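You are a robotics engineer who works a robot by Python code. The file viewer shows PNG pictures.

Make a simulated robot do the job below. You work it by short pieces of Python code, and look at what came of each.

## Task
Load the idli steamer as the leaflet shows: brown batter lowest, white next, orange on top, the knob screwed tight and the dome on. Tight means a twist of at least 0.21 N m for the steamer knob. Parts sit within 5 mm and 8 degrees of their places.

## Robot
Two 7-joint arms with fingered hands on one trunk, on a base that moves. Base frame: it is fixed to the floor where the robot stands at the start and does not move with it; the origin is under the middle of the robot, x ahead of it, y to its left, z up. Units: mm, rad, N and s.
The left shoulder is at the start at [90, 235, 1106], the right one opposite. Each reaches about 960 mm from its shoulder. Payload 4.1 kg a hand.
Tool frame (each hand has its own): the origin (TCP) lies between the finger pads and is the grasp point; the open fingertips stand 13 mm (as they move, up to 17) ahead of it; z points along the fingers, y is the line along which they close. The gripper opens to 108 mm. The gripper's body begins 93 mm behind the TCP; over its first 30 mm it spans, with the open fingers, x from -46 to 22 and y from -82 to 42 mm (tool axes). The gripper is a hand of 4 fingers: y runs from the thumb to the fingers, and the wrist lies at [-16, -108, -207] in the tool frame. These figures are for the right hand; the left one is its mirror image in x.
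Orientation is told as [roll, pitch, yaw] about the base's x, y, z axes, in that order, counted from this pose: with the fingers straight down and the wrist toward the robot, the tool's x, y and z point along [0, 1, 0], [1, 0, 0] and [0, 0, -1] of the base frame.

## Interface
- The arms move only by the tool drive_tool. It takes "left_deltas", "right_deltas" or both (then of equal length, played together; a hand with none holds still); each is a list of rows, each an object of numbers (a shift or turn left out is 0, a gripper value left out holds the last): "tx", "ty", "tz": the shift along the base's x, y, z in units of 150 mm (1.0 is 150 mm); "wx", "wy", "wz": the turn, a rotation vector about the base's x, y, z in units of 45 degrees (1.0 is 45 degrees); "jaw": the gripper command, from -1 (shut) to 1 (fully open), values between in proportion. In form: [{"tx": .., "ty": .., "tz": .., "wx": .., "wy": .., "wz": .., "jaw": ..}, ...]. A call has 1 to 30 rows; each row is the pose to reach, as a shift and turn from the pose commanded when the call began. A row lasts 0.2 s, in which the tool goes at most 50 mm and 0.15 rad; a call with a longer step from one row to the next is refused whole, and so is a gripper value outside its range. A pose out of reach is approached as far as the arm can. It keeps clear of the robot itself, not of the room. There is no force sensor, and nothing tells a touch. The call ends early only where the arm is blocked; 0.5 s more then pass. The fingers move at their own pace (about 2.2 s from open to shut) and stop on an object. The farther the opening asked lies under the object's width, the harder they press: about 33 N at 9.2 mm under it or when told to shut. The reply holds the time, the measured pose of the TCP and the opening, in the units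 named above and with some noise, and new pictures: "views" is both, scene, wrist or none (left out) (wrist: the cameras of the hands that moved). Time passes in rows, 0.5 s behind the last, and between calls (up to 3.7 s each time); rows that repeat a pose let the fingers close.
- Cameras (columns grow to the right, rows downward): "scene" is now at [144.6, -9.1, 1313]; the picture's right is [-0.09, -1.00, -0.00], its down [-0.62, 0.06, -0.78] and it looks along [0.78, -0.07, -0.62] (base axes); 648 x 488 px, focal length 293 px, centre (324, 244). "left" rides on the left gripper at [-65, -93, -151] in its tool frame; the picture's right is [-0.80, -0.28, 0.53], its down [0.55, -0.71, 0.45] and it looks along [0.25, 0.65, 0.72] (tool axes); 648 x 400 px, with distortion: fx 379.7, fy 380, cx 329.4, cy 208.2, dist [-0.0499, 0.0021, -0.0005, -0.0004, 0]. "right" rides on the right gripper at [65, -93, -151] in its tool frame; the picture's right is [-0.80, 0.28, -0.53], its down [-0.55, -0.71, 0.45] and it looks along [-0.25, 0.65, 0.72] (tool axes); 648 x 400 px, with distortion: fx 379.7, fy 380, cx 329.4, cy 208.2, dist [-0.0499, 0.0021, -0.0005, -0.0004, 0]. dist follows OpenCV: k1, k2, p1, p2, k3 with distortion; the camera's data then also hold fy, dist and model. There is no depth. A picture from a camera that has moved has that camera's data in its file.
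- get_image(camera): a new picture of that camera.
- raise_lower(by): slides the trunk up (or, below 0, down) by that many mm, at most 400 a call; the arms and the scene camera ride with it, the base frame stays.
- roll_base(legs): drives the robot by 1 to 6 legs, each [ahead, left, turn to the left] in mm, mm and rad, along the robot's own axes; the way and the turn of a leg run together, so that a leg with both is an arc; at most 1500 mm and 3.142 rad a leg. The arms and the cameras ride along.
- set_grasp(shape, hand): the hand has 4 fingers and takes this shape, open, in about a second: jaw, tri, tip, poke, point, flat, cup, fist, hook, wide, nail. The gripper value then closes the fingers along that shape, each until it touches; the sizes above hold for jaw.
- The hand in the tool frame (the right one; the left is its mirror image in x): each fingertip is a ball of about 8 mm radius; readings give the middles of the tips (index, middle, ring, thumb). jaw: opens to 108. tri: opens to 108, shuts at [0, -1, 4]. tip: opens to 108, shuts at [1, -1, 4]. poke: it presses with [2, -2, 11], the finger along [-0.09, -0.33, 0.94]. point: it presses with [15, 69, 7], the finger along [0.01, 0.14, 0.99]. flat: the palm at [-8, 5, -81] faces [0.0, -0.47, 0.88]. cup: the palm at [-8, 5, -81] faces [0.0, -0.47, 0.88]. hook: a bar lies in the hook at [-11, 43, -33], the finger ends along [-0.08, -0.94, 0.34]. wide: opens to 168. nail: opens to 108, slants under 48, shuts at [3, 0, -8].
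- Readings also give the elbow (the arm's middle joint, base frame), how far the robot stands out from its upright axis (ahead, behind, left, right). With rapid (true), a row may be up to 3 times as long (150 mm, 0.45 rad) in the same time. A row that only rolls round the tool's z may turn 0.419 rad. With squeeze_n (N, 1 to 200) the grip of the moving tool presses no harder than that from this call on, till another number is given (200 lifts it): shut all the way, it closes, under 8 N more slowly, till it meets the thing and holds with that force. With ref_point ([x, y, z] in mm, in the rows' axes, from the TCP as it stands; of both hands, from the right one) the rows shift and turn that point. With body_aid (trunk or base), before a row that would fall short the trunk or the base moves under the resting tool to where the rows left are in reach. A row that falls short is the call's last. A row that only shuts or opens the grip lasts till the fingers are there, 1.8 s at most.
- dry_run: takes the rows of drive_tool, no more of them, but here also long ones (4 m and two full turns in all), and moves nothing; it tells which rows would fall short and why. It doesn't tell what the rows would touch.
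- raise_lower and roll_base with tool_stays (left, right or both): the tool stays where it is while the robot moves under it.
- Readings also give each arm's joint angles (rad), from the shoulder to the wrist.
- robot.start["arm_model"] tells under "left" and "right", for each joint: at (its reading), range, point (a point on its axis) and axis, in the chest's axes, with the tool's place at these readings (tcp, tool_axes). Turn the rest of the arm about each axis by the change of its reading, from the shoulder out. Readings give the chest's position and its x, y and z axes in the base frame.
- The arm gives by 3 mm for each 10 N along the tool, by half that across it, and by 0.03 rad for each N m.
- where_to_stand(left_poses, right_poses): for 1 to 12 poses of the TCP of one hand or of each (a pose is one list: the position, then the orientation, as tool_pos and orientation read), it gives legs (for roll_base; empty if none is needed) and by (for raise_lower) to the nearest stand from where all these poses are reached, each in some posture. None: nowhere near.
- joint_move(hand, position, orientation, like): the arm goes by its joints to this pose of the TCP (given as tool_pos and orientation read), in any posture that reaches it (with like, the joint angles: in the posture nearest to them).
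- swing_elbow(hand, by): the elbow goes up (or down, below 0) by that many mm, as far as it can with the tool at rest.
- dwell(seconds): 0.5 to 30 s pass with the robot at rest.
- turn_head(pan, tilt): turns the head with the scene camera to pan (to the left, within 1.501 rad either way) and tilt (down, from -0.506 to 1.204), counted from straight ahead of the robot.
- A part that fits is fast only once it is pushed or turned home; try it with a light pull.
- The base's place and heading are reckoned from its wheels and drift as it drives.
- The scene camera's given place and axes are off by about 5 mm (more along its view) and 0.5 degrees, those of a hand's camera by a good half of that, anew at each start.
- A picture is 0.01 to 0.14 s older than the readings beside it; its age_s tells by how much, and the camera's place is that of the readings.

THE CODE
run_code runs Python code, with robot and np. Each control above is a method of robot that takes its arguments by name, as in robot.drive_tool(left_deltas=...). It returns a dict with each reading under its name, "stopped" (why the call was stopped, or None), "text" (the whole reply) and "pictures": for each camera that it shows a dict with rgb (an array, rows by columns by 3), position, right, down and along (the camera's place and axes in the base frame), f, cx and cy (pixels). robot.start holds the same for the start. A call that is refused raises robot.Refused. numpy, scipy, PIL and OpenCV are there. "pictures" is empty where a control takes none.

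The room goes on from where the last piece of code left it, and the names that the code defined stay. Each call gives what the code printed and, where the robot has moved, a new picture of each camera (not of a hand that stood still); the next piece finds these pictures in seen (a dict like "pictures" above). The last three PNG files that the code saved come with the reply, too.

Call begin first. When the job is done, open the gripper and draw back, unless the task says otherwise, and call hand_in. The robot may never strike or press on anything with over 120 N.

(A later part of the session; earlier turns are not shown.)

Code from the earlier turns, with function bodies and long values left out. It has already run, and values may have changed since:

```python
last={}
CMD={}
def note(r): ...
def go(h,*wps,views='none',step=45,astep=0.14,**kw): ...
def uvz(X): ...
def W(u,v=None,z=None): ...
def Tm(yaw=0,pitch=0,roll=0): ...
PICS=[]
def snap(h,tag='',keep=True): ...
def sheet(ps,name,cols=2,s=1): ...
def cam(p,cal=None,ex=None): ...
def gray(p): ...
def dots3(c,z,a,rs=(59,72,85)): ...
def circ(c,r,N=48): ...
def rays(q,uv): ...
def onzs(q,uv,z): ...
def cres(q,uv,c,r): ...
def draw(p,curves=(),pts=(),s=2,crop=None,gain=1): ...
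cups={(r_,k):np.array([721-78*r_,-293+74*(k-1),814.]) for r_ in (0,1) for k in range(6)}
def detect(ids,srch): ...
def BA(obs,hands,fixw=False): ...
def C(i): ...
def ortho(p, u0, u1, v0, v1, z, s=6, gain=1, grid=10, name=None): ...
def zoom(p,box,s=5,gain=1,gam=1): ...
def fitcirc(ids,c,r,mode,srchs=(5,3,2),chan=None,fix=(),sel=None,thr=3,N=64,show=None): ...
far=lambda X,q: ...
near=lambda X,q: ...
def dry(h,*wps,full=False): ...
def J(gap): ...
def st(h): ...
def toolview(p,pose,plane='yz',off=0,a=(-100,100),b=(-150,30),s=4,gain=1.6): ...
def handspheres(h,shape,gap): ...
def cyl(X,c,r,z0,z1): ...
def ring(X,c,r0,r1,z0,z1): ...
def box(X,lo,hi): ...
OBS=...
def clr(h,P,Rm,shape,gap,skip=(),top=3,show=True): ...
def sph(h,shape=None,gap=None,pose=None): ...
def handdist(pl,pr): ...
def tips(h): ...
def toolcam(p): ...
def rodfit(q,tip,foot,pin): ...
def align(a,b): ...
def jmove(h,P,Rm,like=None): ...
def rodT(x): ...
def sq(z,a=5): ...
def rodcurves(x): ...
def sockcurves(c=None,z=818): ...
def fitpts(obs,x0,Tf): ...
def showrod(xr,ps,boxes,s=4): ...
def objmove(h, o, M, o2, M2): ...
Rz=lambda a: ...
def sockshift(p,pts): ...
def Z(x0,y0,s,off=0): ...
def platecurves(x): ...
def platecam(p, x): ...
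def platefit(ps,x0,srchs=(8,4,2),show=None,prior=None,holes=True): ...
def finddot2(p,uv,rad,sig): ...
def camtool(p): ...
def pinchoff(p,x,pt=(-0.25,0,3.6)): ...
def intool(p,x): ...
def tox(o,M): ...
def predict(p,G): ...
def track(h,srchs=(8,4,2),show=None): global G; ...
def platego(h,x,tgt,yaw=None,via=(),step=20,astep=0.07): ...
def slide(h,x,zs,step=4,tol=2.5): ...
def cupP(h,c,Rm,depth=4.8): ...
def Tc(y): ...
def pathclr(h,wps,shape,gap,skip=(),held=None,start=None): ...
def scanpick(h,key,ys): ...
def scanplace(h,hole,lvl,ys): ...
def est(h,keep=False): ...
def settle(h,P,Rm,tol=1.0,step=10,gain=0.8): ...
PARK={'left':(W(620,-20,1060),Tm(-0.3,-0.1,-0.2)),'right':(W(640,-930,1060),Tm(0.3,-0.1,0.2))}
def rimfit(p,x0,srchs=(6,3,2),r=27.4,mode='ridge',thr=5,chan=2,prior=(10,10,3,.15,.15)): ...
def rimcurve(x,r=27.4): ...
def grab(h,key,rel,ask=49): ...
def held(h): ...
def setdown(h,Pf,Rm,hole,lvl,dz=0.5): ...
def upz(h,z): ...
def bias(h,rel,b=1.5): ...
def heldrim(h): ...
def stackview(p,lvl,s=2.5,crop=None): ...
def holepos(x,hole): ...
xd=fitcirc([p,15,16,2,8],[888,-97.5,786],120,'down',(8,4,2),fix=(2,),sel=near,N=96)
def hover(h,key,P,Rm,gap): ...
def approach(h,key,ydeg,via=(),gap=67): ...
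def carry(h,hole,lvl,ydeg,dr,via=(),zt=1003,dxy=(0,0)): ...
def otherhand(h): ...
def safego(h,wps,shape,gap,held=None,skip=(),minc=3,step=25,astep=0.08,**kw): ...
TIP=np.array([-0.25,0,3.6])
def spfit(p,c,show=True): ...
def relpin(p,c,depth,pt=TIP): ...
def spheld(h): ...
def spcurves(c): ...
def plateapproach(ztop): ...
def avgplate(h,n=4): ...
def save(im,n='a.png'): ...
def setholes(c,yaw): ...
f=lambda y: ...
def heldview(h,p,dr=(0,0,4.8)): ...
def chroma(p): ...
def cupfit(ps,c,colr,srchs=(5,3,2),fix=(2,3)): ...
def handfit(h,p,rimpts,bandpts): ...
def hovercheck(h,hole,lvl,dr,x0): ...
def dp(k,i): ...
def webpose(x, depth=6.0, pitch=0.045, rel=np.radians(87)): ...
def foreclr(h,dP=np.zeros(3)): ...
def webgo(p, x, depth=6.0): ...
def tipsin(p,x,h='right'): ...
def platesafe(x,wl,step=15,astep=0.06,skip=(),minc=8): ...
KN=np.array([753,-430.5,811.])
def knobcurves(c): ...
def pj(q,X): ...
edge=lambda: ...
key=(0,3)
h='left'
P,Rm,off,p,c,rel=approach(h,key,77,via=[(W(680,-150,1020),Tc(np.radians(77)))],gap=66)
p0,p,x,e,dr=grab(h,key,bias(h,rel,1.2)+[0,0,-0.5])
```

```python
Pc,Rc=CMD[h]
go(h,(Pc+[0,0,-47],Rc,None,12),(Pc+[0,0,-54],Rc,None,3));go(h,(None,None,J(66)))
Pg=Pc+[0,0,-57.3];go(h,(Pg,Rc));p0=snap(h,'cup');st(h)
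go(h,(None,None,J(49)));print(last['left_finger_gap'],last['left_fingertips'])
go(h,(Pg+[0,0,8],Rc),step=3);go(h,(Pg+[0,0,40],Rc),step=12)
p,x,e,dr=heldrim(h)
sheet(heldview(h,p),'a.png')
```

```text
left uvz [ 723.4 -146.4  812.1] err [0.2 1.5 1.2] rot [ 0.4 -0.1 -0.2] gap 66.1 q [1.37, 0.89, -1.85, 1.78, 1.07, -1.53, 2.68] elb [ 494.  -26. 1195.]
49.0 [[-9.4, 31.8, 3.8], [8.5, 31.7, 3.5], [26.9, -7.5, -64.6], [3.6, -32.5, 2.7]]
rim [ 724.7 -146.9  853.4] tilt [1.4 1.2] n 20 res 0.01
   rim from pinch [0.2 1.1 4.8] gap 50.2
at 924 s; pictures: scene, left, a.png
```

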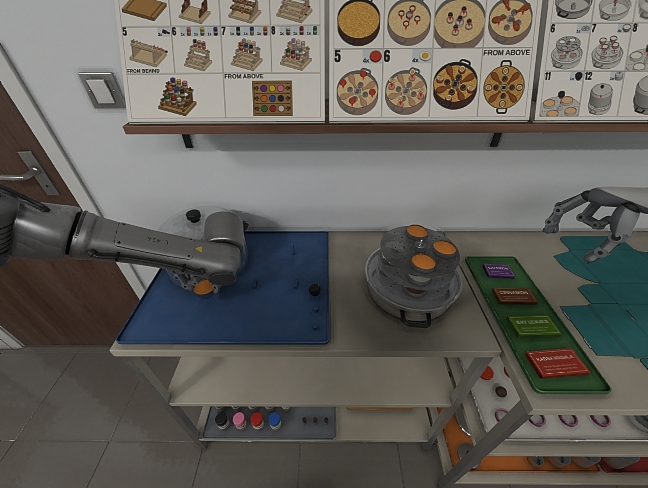

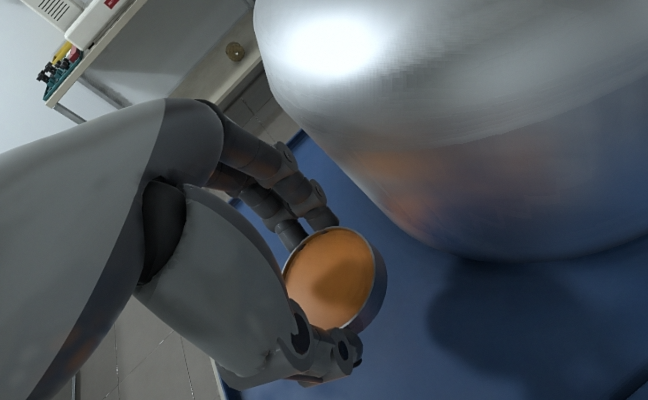

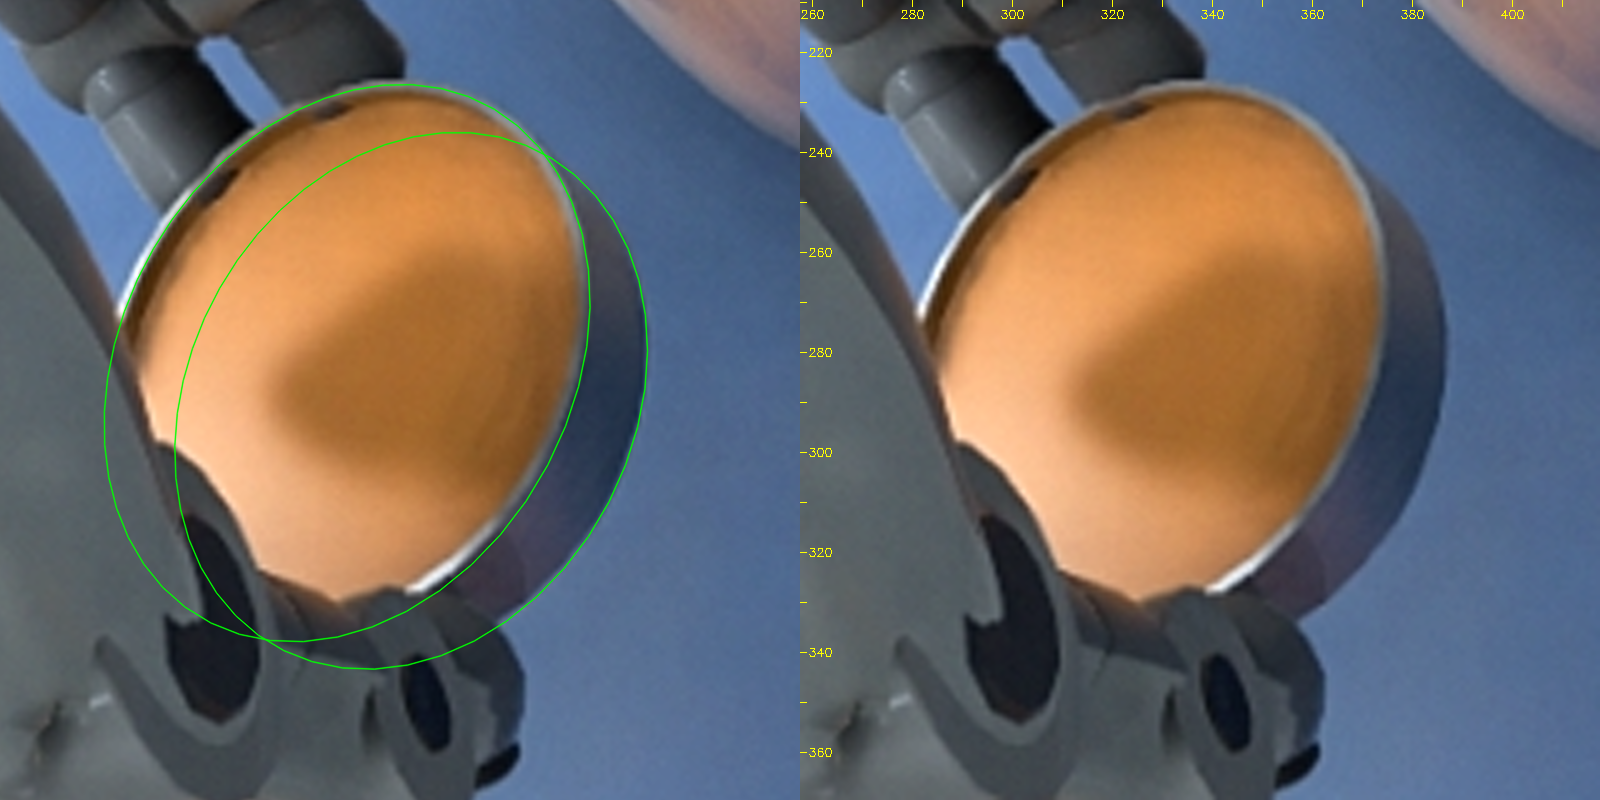

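```python
R0c=CMD[h][1];Pc=CMD[h][0]
Pf,Rm=carry('left','L',2,-12,dr,via=[(Pc+W(-20,-5,30),R0c),(W(660,-175,950),Tc(np.radians(65))),(W(650,-330,1000),Tc(np.radians(20))),(W(730,-520,1003),Tc(np.radians(-12)))],zt=1000)
drn=uvz(Rm@(R0c.T@W(dr)))
p,x,d=hovercheck('left','L',2,drn,[777,-700.8,931.5,0.05,0.03,np.radians(-7.7)])
```

```text
path clr [('dome', 18.9), ('rod', 38.7), ('floor', 43.6)]
every row is in reach
left uvz [ 783.2 -641.2 1001.1] err [-0.6 -0.3  1.1] rot [-0.1 -0.1  0. ] gap 50.1 q [1.76, 0.27, -1.66, 1.4, 1.1, -1.06, 1.52] elb [ 542. -288. 1276.]
path clr [('rod', 28.3), ('c2F', 29.3), ('s2', 32.2)]
every row is in reach
plate [ 774.7 -701.5  931. ] [ 1.5  0.1 -7.5] dots [9] edges [61] res 0.16
cup [ 783.8 -641.1  970. ] hole [ 782.7 -641.1  932.5] hole-cup [ -1.1   0.1 -37.5]
at 935 s; pictures: scene, left, a.png
```

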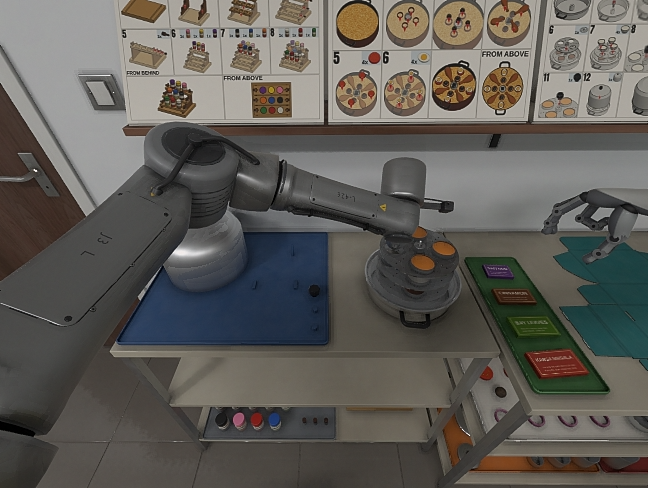

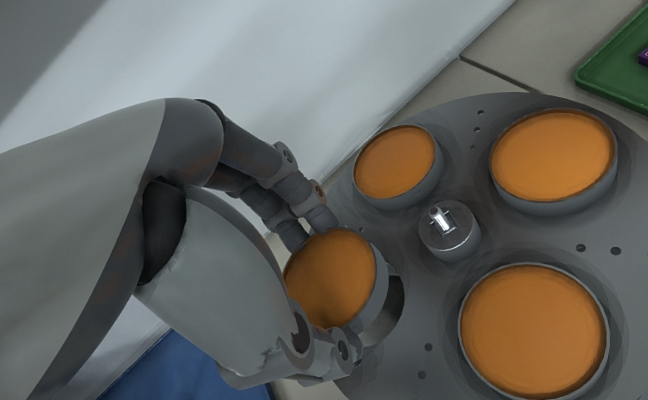

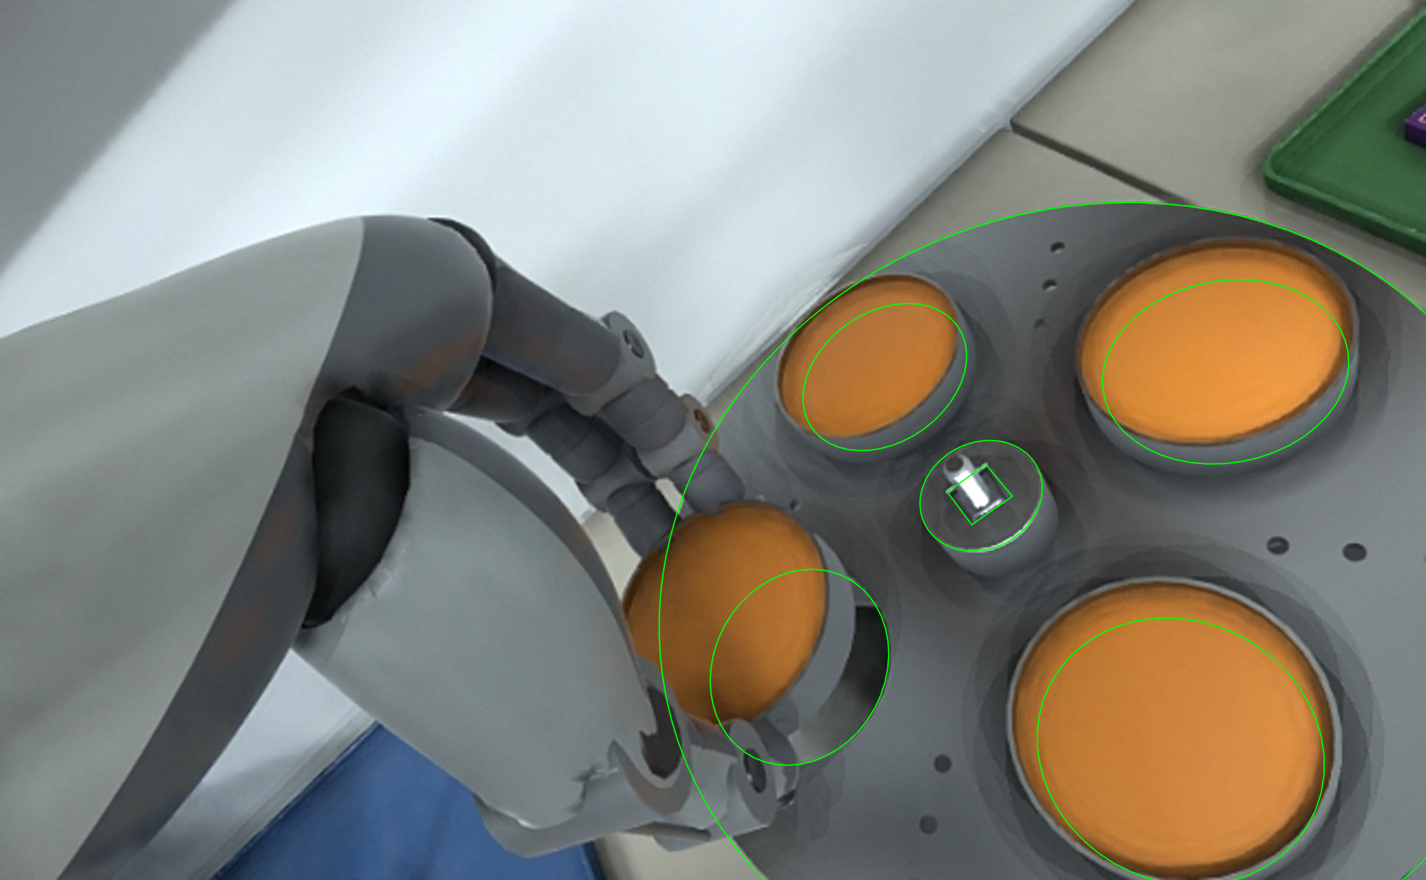

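```python
Pf=Pf+W(d[0]*0.9,d[1]*0.9+0.5,0)
ims=setdown('left',Pf,Rm,'L',2,dz=2.0)
p=PICS[-1];x=platefit([p],x,(8,4,2))
pr=snap('right','side');sheet(ims+[zoom(pr,(20,30,290,270),2,1.4)],'a.png',2)
```

```text
err [2.  0.4 1.3]
plate [ 776.1 -701.5  931.9] [ 0.3  0.4 -7.8] dots [9] edges [56] res 0.17
at 940 s; pictures: scene, left, a.png
```

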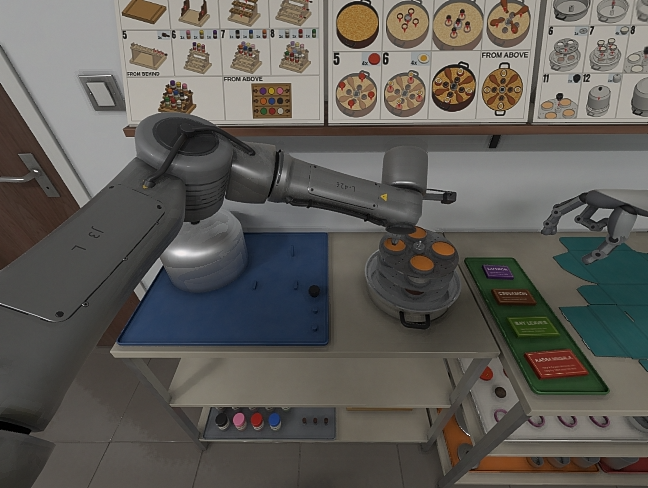

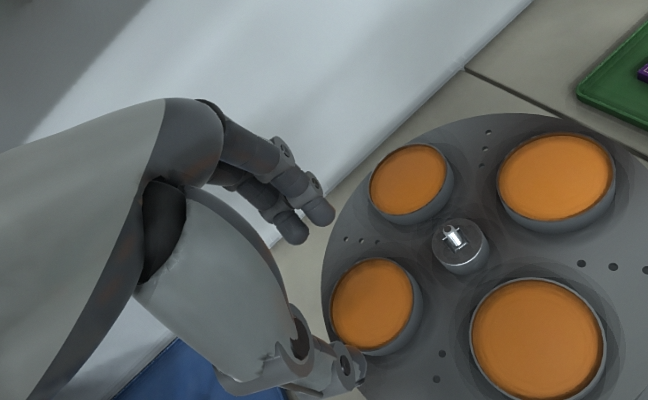

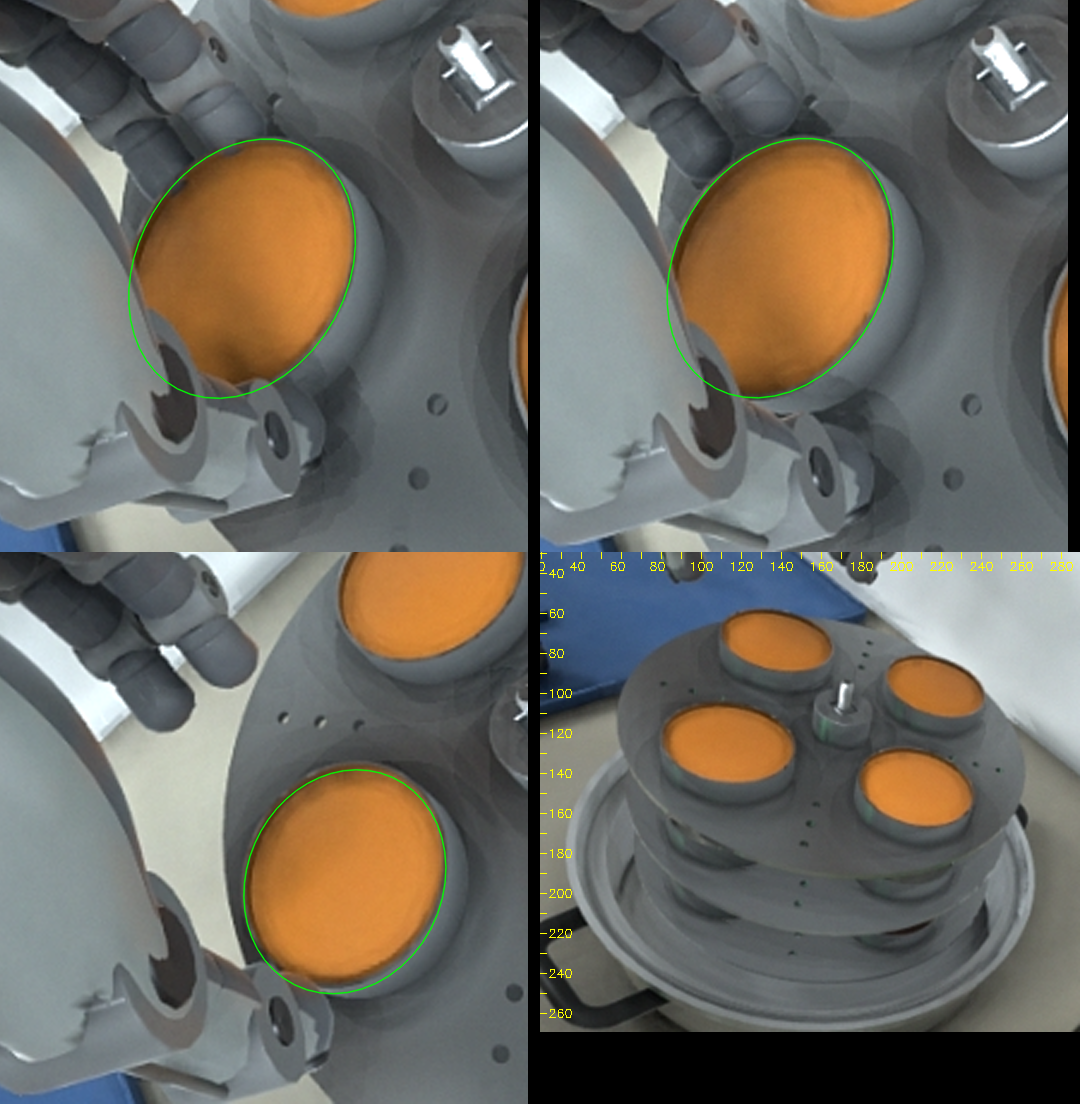

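```python
safego('left',[upz('left',1020),(W(700,-400,1050),Tc(np.radians(-10))),PARK['left']],'tri',66);st('left')
note(robot.set_grasp(shape='tip',hand='right'));go('right',(None,None,J(46)))
Rk=Tm(0.2,0,0);P=W(KN-[0,0,7])-Rk@TIP
safego('right',[(W(640,-700,1060),Tm(0.3,0,0.1)),(W(700,-500,1000),Rk),(P+[0,0,110],Rk)],'tip',46);st('right')
pa=snap('right','knob')
safego('right',[(P+[0,0,40],Rk)],'tip',46,step=12);pb=snap('right','knob')
sheet([ortho(q,728,778,-455,-405,811,s=14,gain=2.6) for q in (pa,pb)],'a.png',2)
```

```text
path clr [('c2L', 47.1), ('c2F', 52.3), ('p3', 57.6)]
every row is in reach
left uvz [ 640.3 -129.4 1061.6] err [0.3 0.6 1.6] rot [-0.3  0.  -0.1] gap 65.7 q [1.61, 1.74, -1.75, 2.34, 1.12, -0.6, 0.95] elb [ 249.  133. 1330.]
path clr [('p3', 91.5), ('c2N', 94.1), ('knob', 95.3)]
every row is in reach
right uvz [ 753.5 -431.3  919.3] err [ 0.6 -1.   1.7] rot [ 0.2 -0.  -0.3] gap 47.1 q [1.11, 0.47, -1.13, 1.75, 0.6, -1.44, 1.21] elb [ 511. -777. 1065.]
path clr [('knob', 27.7), ('floor', 49.6), ('pot', 114.5)]
every row is in reach
at 956 s; pictures: scene, right, left, a.png
```

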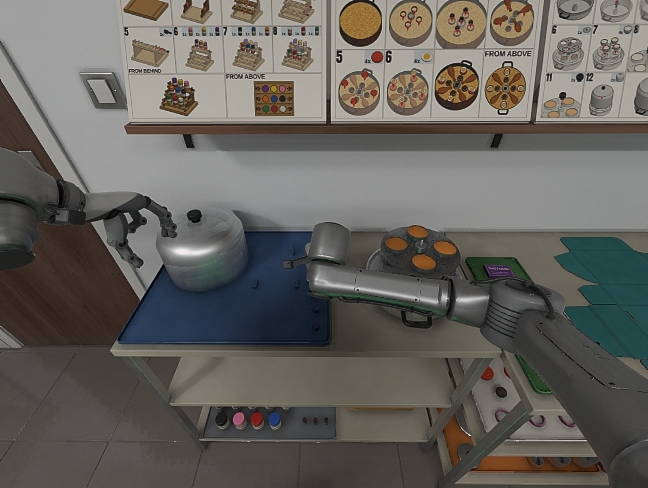

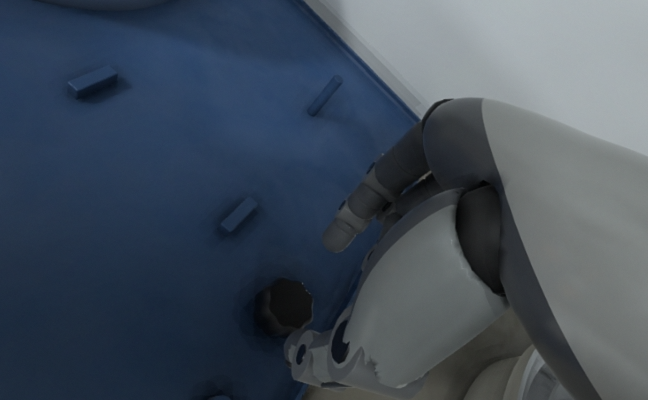

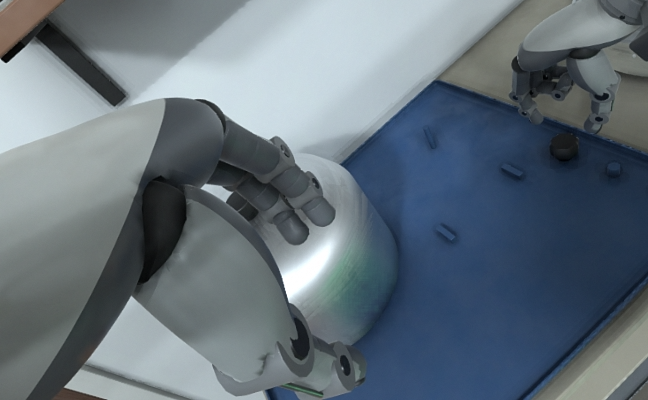

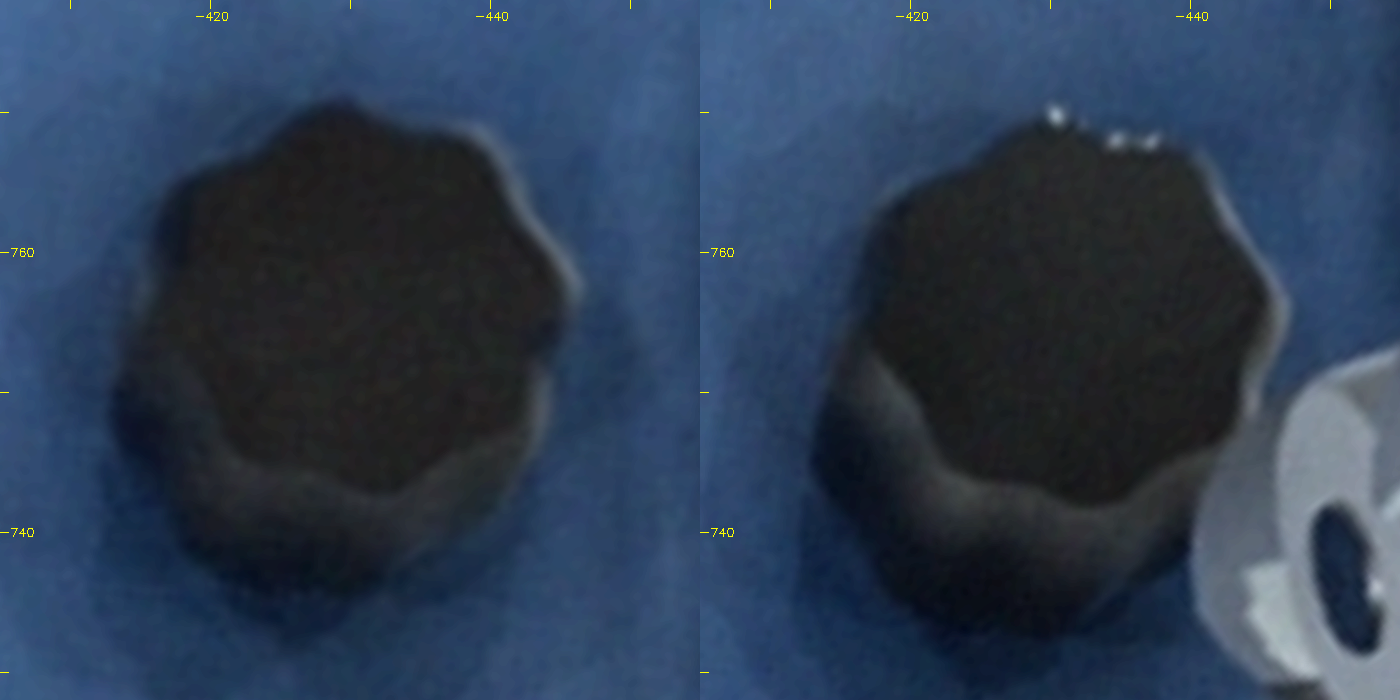

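```python
def tri3(items):
    A=np.zeros((3,3));b=np.zeros(3)
    for q,X in items:
        o=cam(q)['position'];d=np.array(X)-o;d/=np.linalg.norm(d);Pm=np.eye(3)-np.outer(d,d);A+=Pm;b+=Pm@o
    return np.linalg.solve(A,b)
pl=snap('left','knob')
print(tri3([(pa,(756.5,-430.7,811)),(pb,(755.6,-431.3,811)),(PICS[252],(752.5,-429.8,811)),(PICS[254],(753,-430.3,811)),(PICS[248],(753,-430,811))]))
Rk2=Tm(-0.6,0,0.45);P2=W(KN+[0,0,45])-Rk2@TIP
safego('right',[(P2,Rk2)],'tip',46,step=12);pc=snap('right','knob')
sheet([ortho(q,728,778,-455,-405,811,s=14,gain=2.6) for q in (pc,pl)],'a.png',2)
```

```text
[ 753.3 -430.8  813.5]
path clr [('knob', 28.9), ('floor', 51.0), ('p3', 88.1)]
every row is in reach
at 959 s; pictures: scene, right, a.png
```

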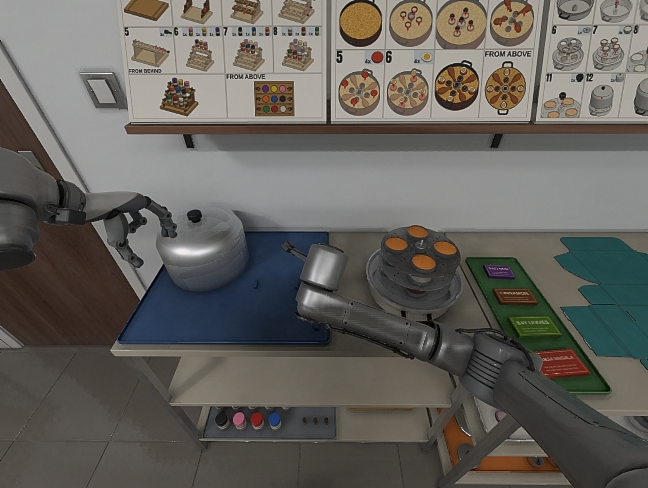

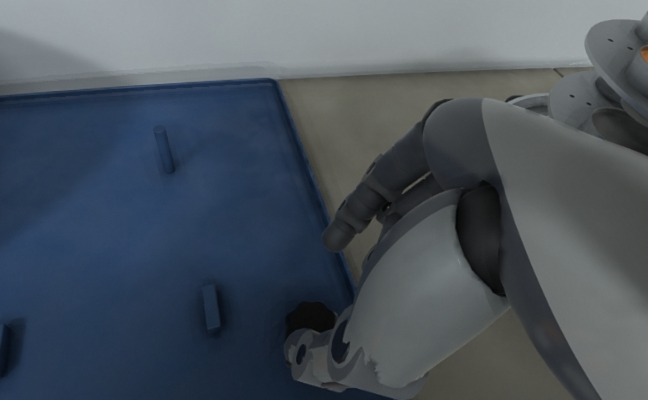

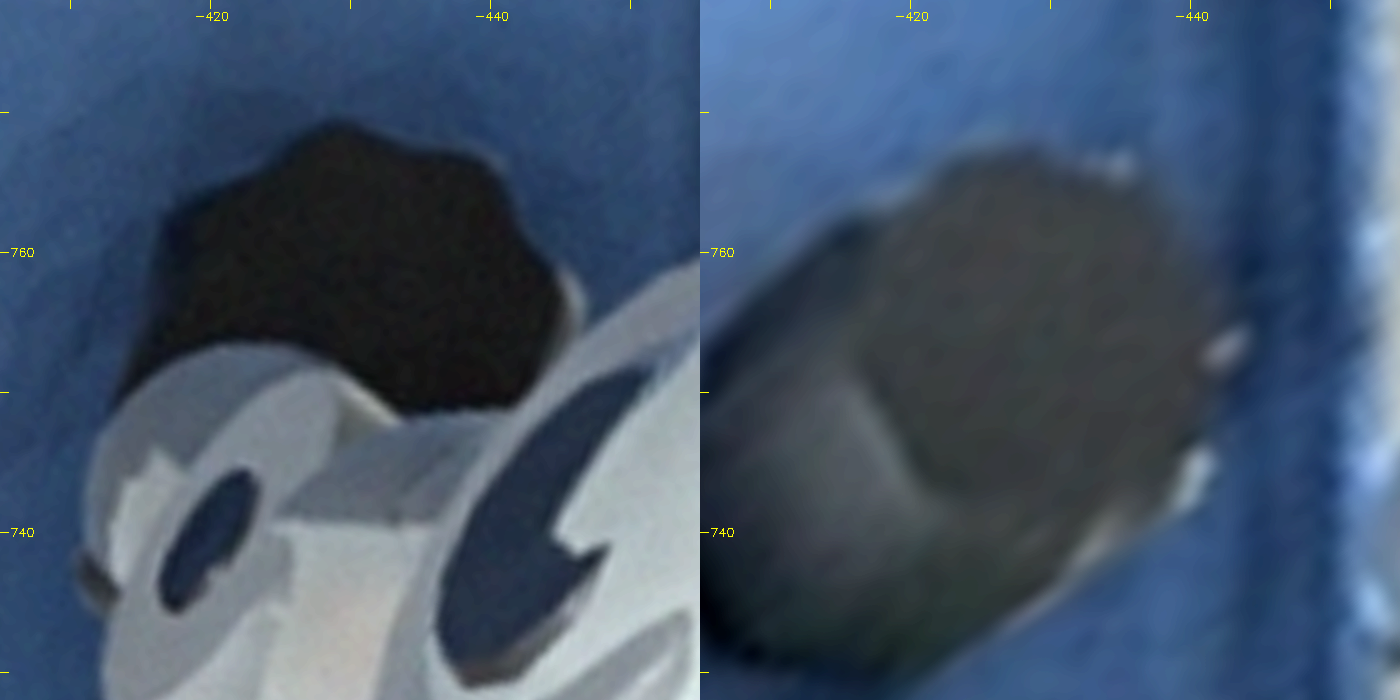

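```python
KN=np.array([754.3,-430.6,811.5])
def knobline(c,ph,r0=13.3,a=0.7,N=96):
    t=np.linspace(0,2*np.pi,N,endpoint=False);r=r0+a*np.cos(8*(t-ph));return np.array(c)+np.c_[r*np.cos(t),r*np.sin(t),0*t]
Rk=Tm(np.radians(27),0,0);P=W(KN-[0,0,7.5])-Rk@TIP
safego('right',[(P+[0,0,40],Rk)],'tip',46,step=12);off,p=settle('right',P+[0,0,22],Rk)
go('right',(P+off+[0,0,8],Rk),step=5);go('right',(P+off,Rk,J(40)),step=3);note(robot.dwell(seconds=0.5));st('right')
p=snap('right','knob');Pt,Rt=camtool(p);pin=Pt+Rt@TIP;print(pin,last['right_fingertips'])
sheet([draw(p,[knobline(pin+[0,0,7.5],np.radians(5))],[],6,(270,220,390,340),gain=2.4),ortho(p,728,778,-455,-405,pin[2]+7.5,s=14,gain=2.6)],'a.png',2)
```

```text
path clr [('knob', 28.1), ('floor', 49.6), ('p3', 88.1)]
every row is in reach
right uvz [ 754.8 -431.9  807.8] err [ 1.3 -1.1  0.5] rot [ 0.1  0.2 -0.4] gap 42.2 q [1.02, 0.48, -1.27, 1.61, 0.57, -1.05, 1.0] elb [ 487. -788. 1034.]
[ 753.4 -430.7  804.7] [[0.2, 27.8, 4.2], [-11.1, -4.1, -51.3], [-26.5, -7.9, -60.5], [-1.9, -29.3, 3.2]]
at 966 s; pictures: scene, right, a.png
```

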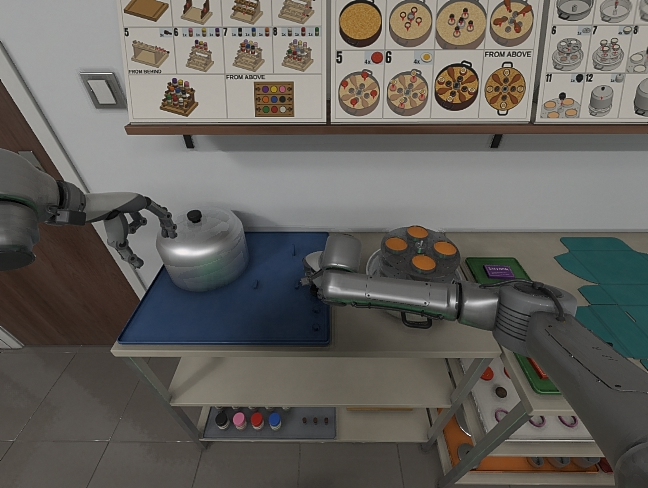

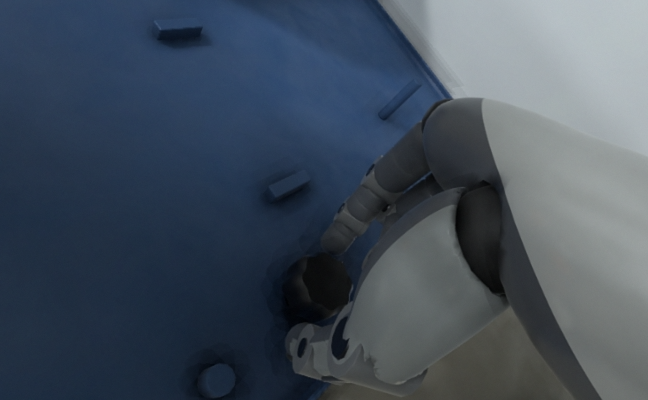

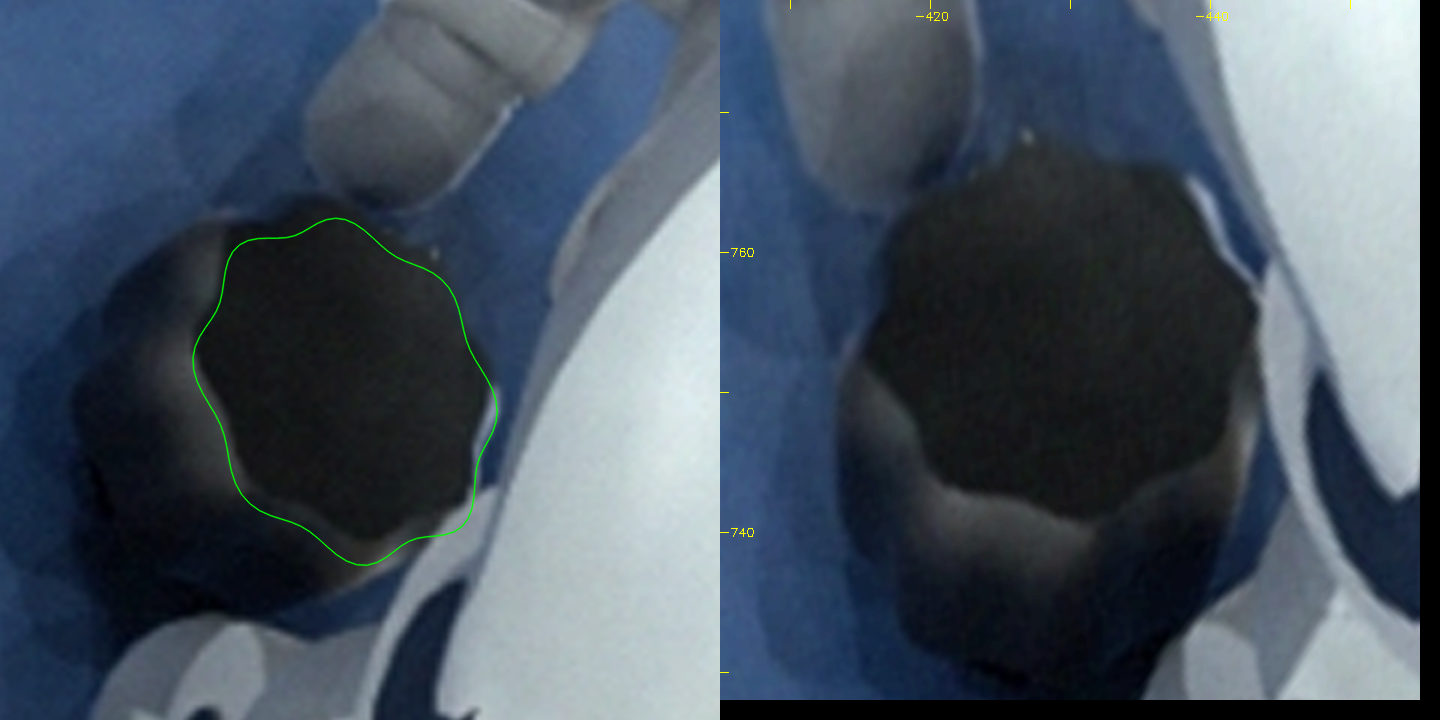

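```python
go('right',(CMD['right'][0]+W(1.1,1.6,0),Rk));go('right',(None,None,J(20)));note(robot.dwell(seconds=0.5));st('right');print(last['right_fingertips'])
p1=snap('right','knob')
go('right',(CMD['right'][0]+W(0,0,14),Rk),step=3);note(robot.dwell(seconds=1.0));st('right');print(last['right_fingertips'])
p=snap('right','knob');Pt,Rt=camtool(p);pin=Pt+Rt@TIP;print(pin)
Pt1,Rt1=camtool(p1)
sheet([draw(p1,[knobline(Pt1+Rt1@TIP+[0,0,7.5],np.radians(5))],[],6,(270,220,390,340),gain=2.4),draw(p,[knobline(pin+[0,0,7.5],np.radians(5))],[],6,(270,220,390,340),gain=2.4)],'a.png',2)
```

```text
right uvz [ 756.7 -429.3  807.3] err [ 2.1 -0.2  0. ] rot [ 0.2  0.2 -0.4] gap 27.3 q [1.02, 0.47, -1.27, 1.6, 0.57, -1.05, 0.99] elb [ 487. -791. 1033.]
[[4.1, 21.9, 4.8], [-9.0, -2.7, -62.1], [-27.4, -5.9, -69.8], [-1.3, -20.1, 1.7]]
right uvz [ 756.4 -430.1  820.9] err [ 1.8 -0.9 -0.4] rot [ 0.1  0.2 -0.4] gap 32.6 q [1.03, 0.48, -1.26, 1.62, 0.59, -1.07, 0.99] elb [ 490. -788. 1038.]
[[16.5, 16.9, 4.0], [-9.1, -2.6, -62.8], [-27.0, -4.6, -71.3], [-0.9, -18.7, 2.1]]
[ 754.7 -428.4  816.6]
at 971 s; pictures: scene, right, a.png
```

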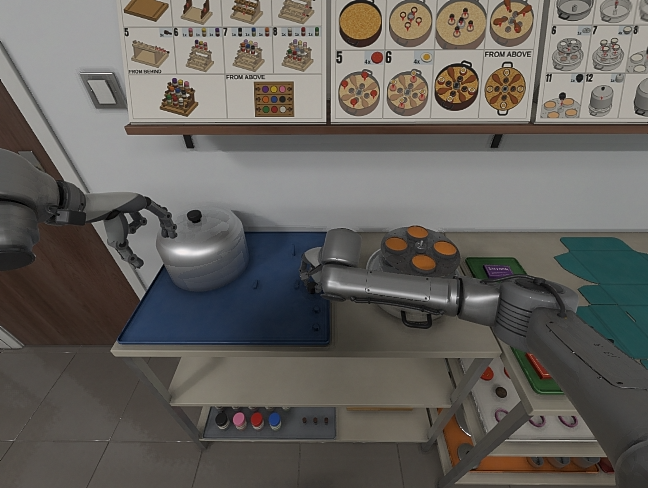

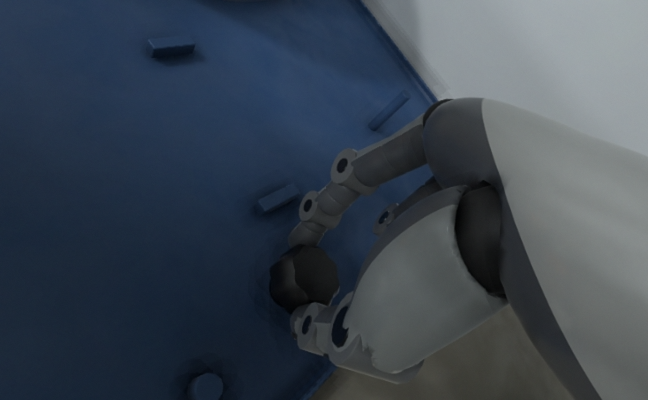

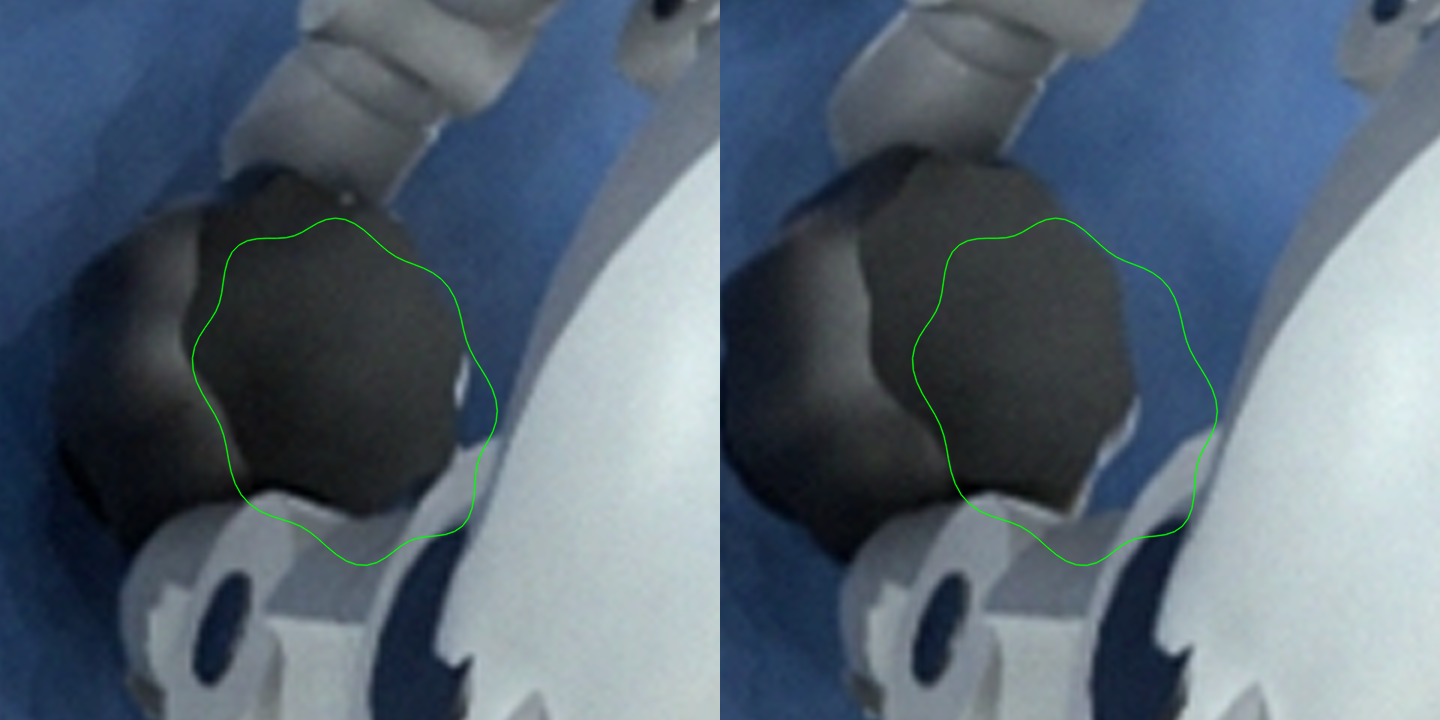

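```python
go('right',(CMD['right'][0]+W(0,0,-13),Rk),step=5);p1=snap('right','knob');print(last['right_fingertips'])
go('right',(None,None,J(50)));note(robot.dwell(seconds=0.5));print(last['right_fingertips'])
p=snap('right','knob');Pt,Rt=camtool(p);pin=Pt+Rt@TIP;print(pin)
sheet([zoom(p1,(240,210,380,350),5,2.4),ortho(p,728,778,-450,-400,811.5,s=14,gain=2.6)],'a.png',2)
```

```text
[[-0.5, 21.0, 4.2], [-9.1, -2.6, -62.8], [-27.0, -4.6, -71.3], [-1.2, -19.8, 2.7]]
[[-0.2, 33.1, 4.0], [-10.2, -3.7, -51.8], [-27.2, -6.8, -59.5], [-4.1, -32.5, 3.2]]
[ 755.  -429.   805.1]
at 974 s; pictures: scene, right, a.png
```

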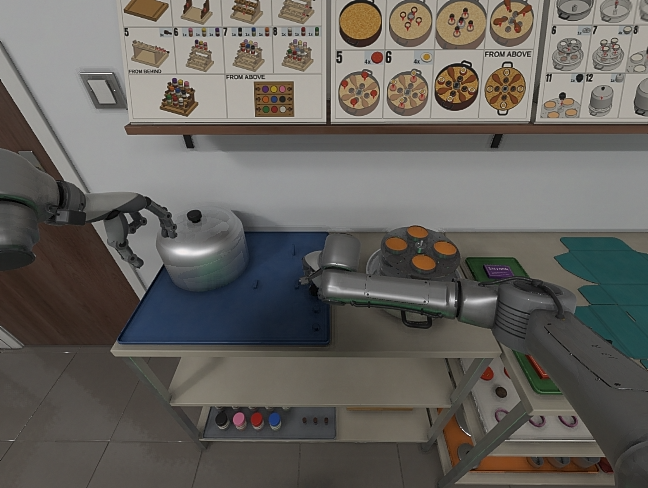

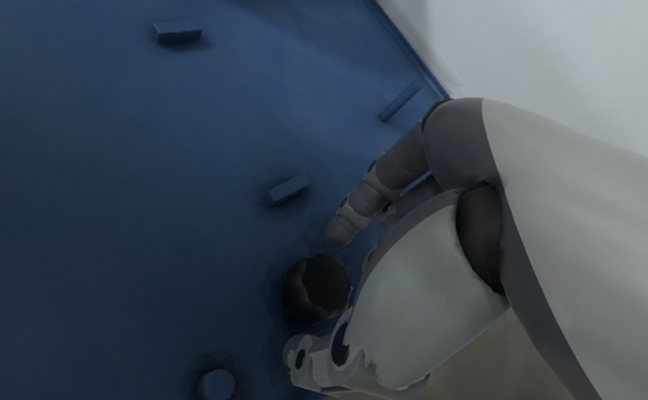

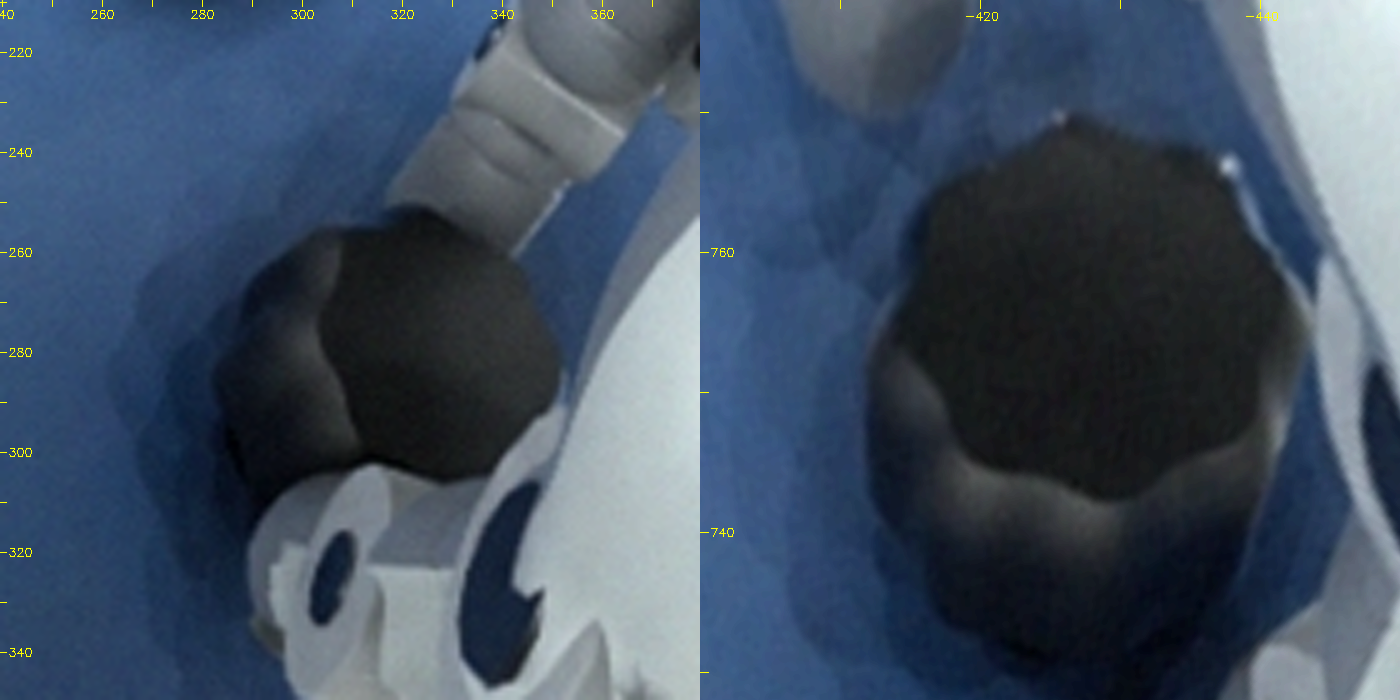

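```python
KN=np.array([755.6,-428.8,811.5]);OBS['knob']=lambda X:cyl(X,KN,15,780,811.5)
go('right',(CMD['right'][0]+W(0,0,60),Rk),step=12)
note(robot.set_grasp(shape='tri',hand='right'));go('right',(None,None,J(44)));note(robot.dwell(seconds=0.5));print(last['right_fingertips'])
KPT=np.array([-0.6,0.7,3.7])
Rk=Tm(np.radians(5),0,0);P=W(KN-[0,0,7.5])-Rk@KPT
off,p=settle('right',P+[0,0,25],Rk)
go('right',(P+off+[0,0,8],Rk),step=6);go('right',(P+off,Rk,J(38)),step=3);note(robot.dwell(seconds=0.5));st('right')
def knobview(p,ph=5,depth=7.5):
    Pt,Rt=camtool(p);pin=Pt+Rt@KPT;c=pin+[0,0,depth];print('pin',pin)
    return [draw(p,[knobline(c,np.radians(ph))],[],6,(270,220,390,340),gain=2.4),ortho(p,c[0]-25,c[0]+25,c[1]-25,c[1]+25,c[2],s=14,gain=2.6)]
p=snap('right','knob');sheet(knobview(p),'a.png',2);print(last['right_fingertips'])
```

```text
[[10.7, 30.0, 4.3], [-9.7, 29.3, 3.8], [-27.1, -8.4, -59.4], [-2.4, -29.4, 3.2]]
right uvz [ 755.5 -428.6  805.9] err [ 1.9 -0.6 -0.6] rot [-0.   0.2 -0.1] gap 38.3 q [1.0, 0.39, -1.26, 1.57, 0.43, -1.31, 1.35] elb [ 490. -759. 1021.]
pin [ 753.9 -428.8  803.9]
[[9.5, 27.9, 3.6], [-10.1, 25.8, 4.4], [-27.4, -7.8, -59.9], [-2.1, -27.1, 2.6]]
at 983 s; pictures: scene, right, a.png
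```

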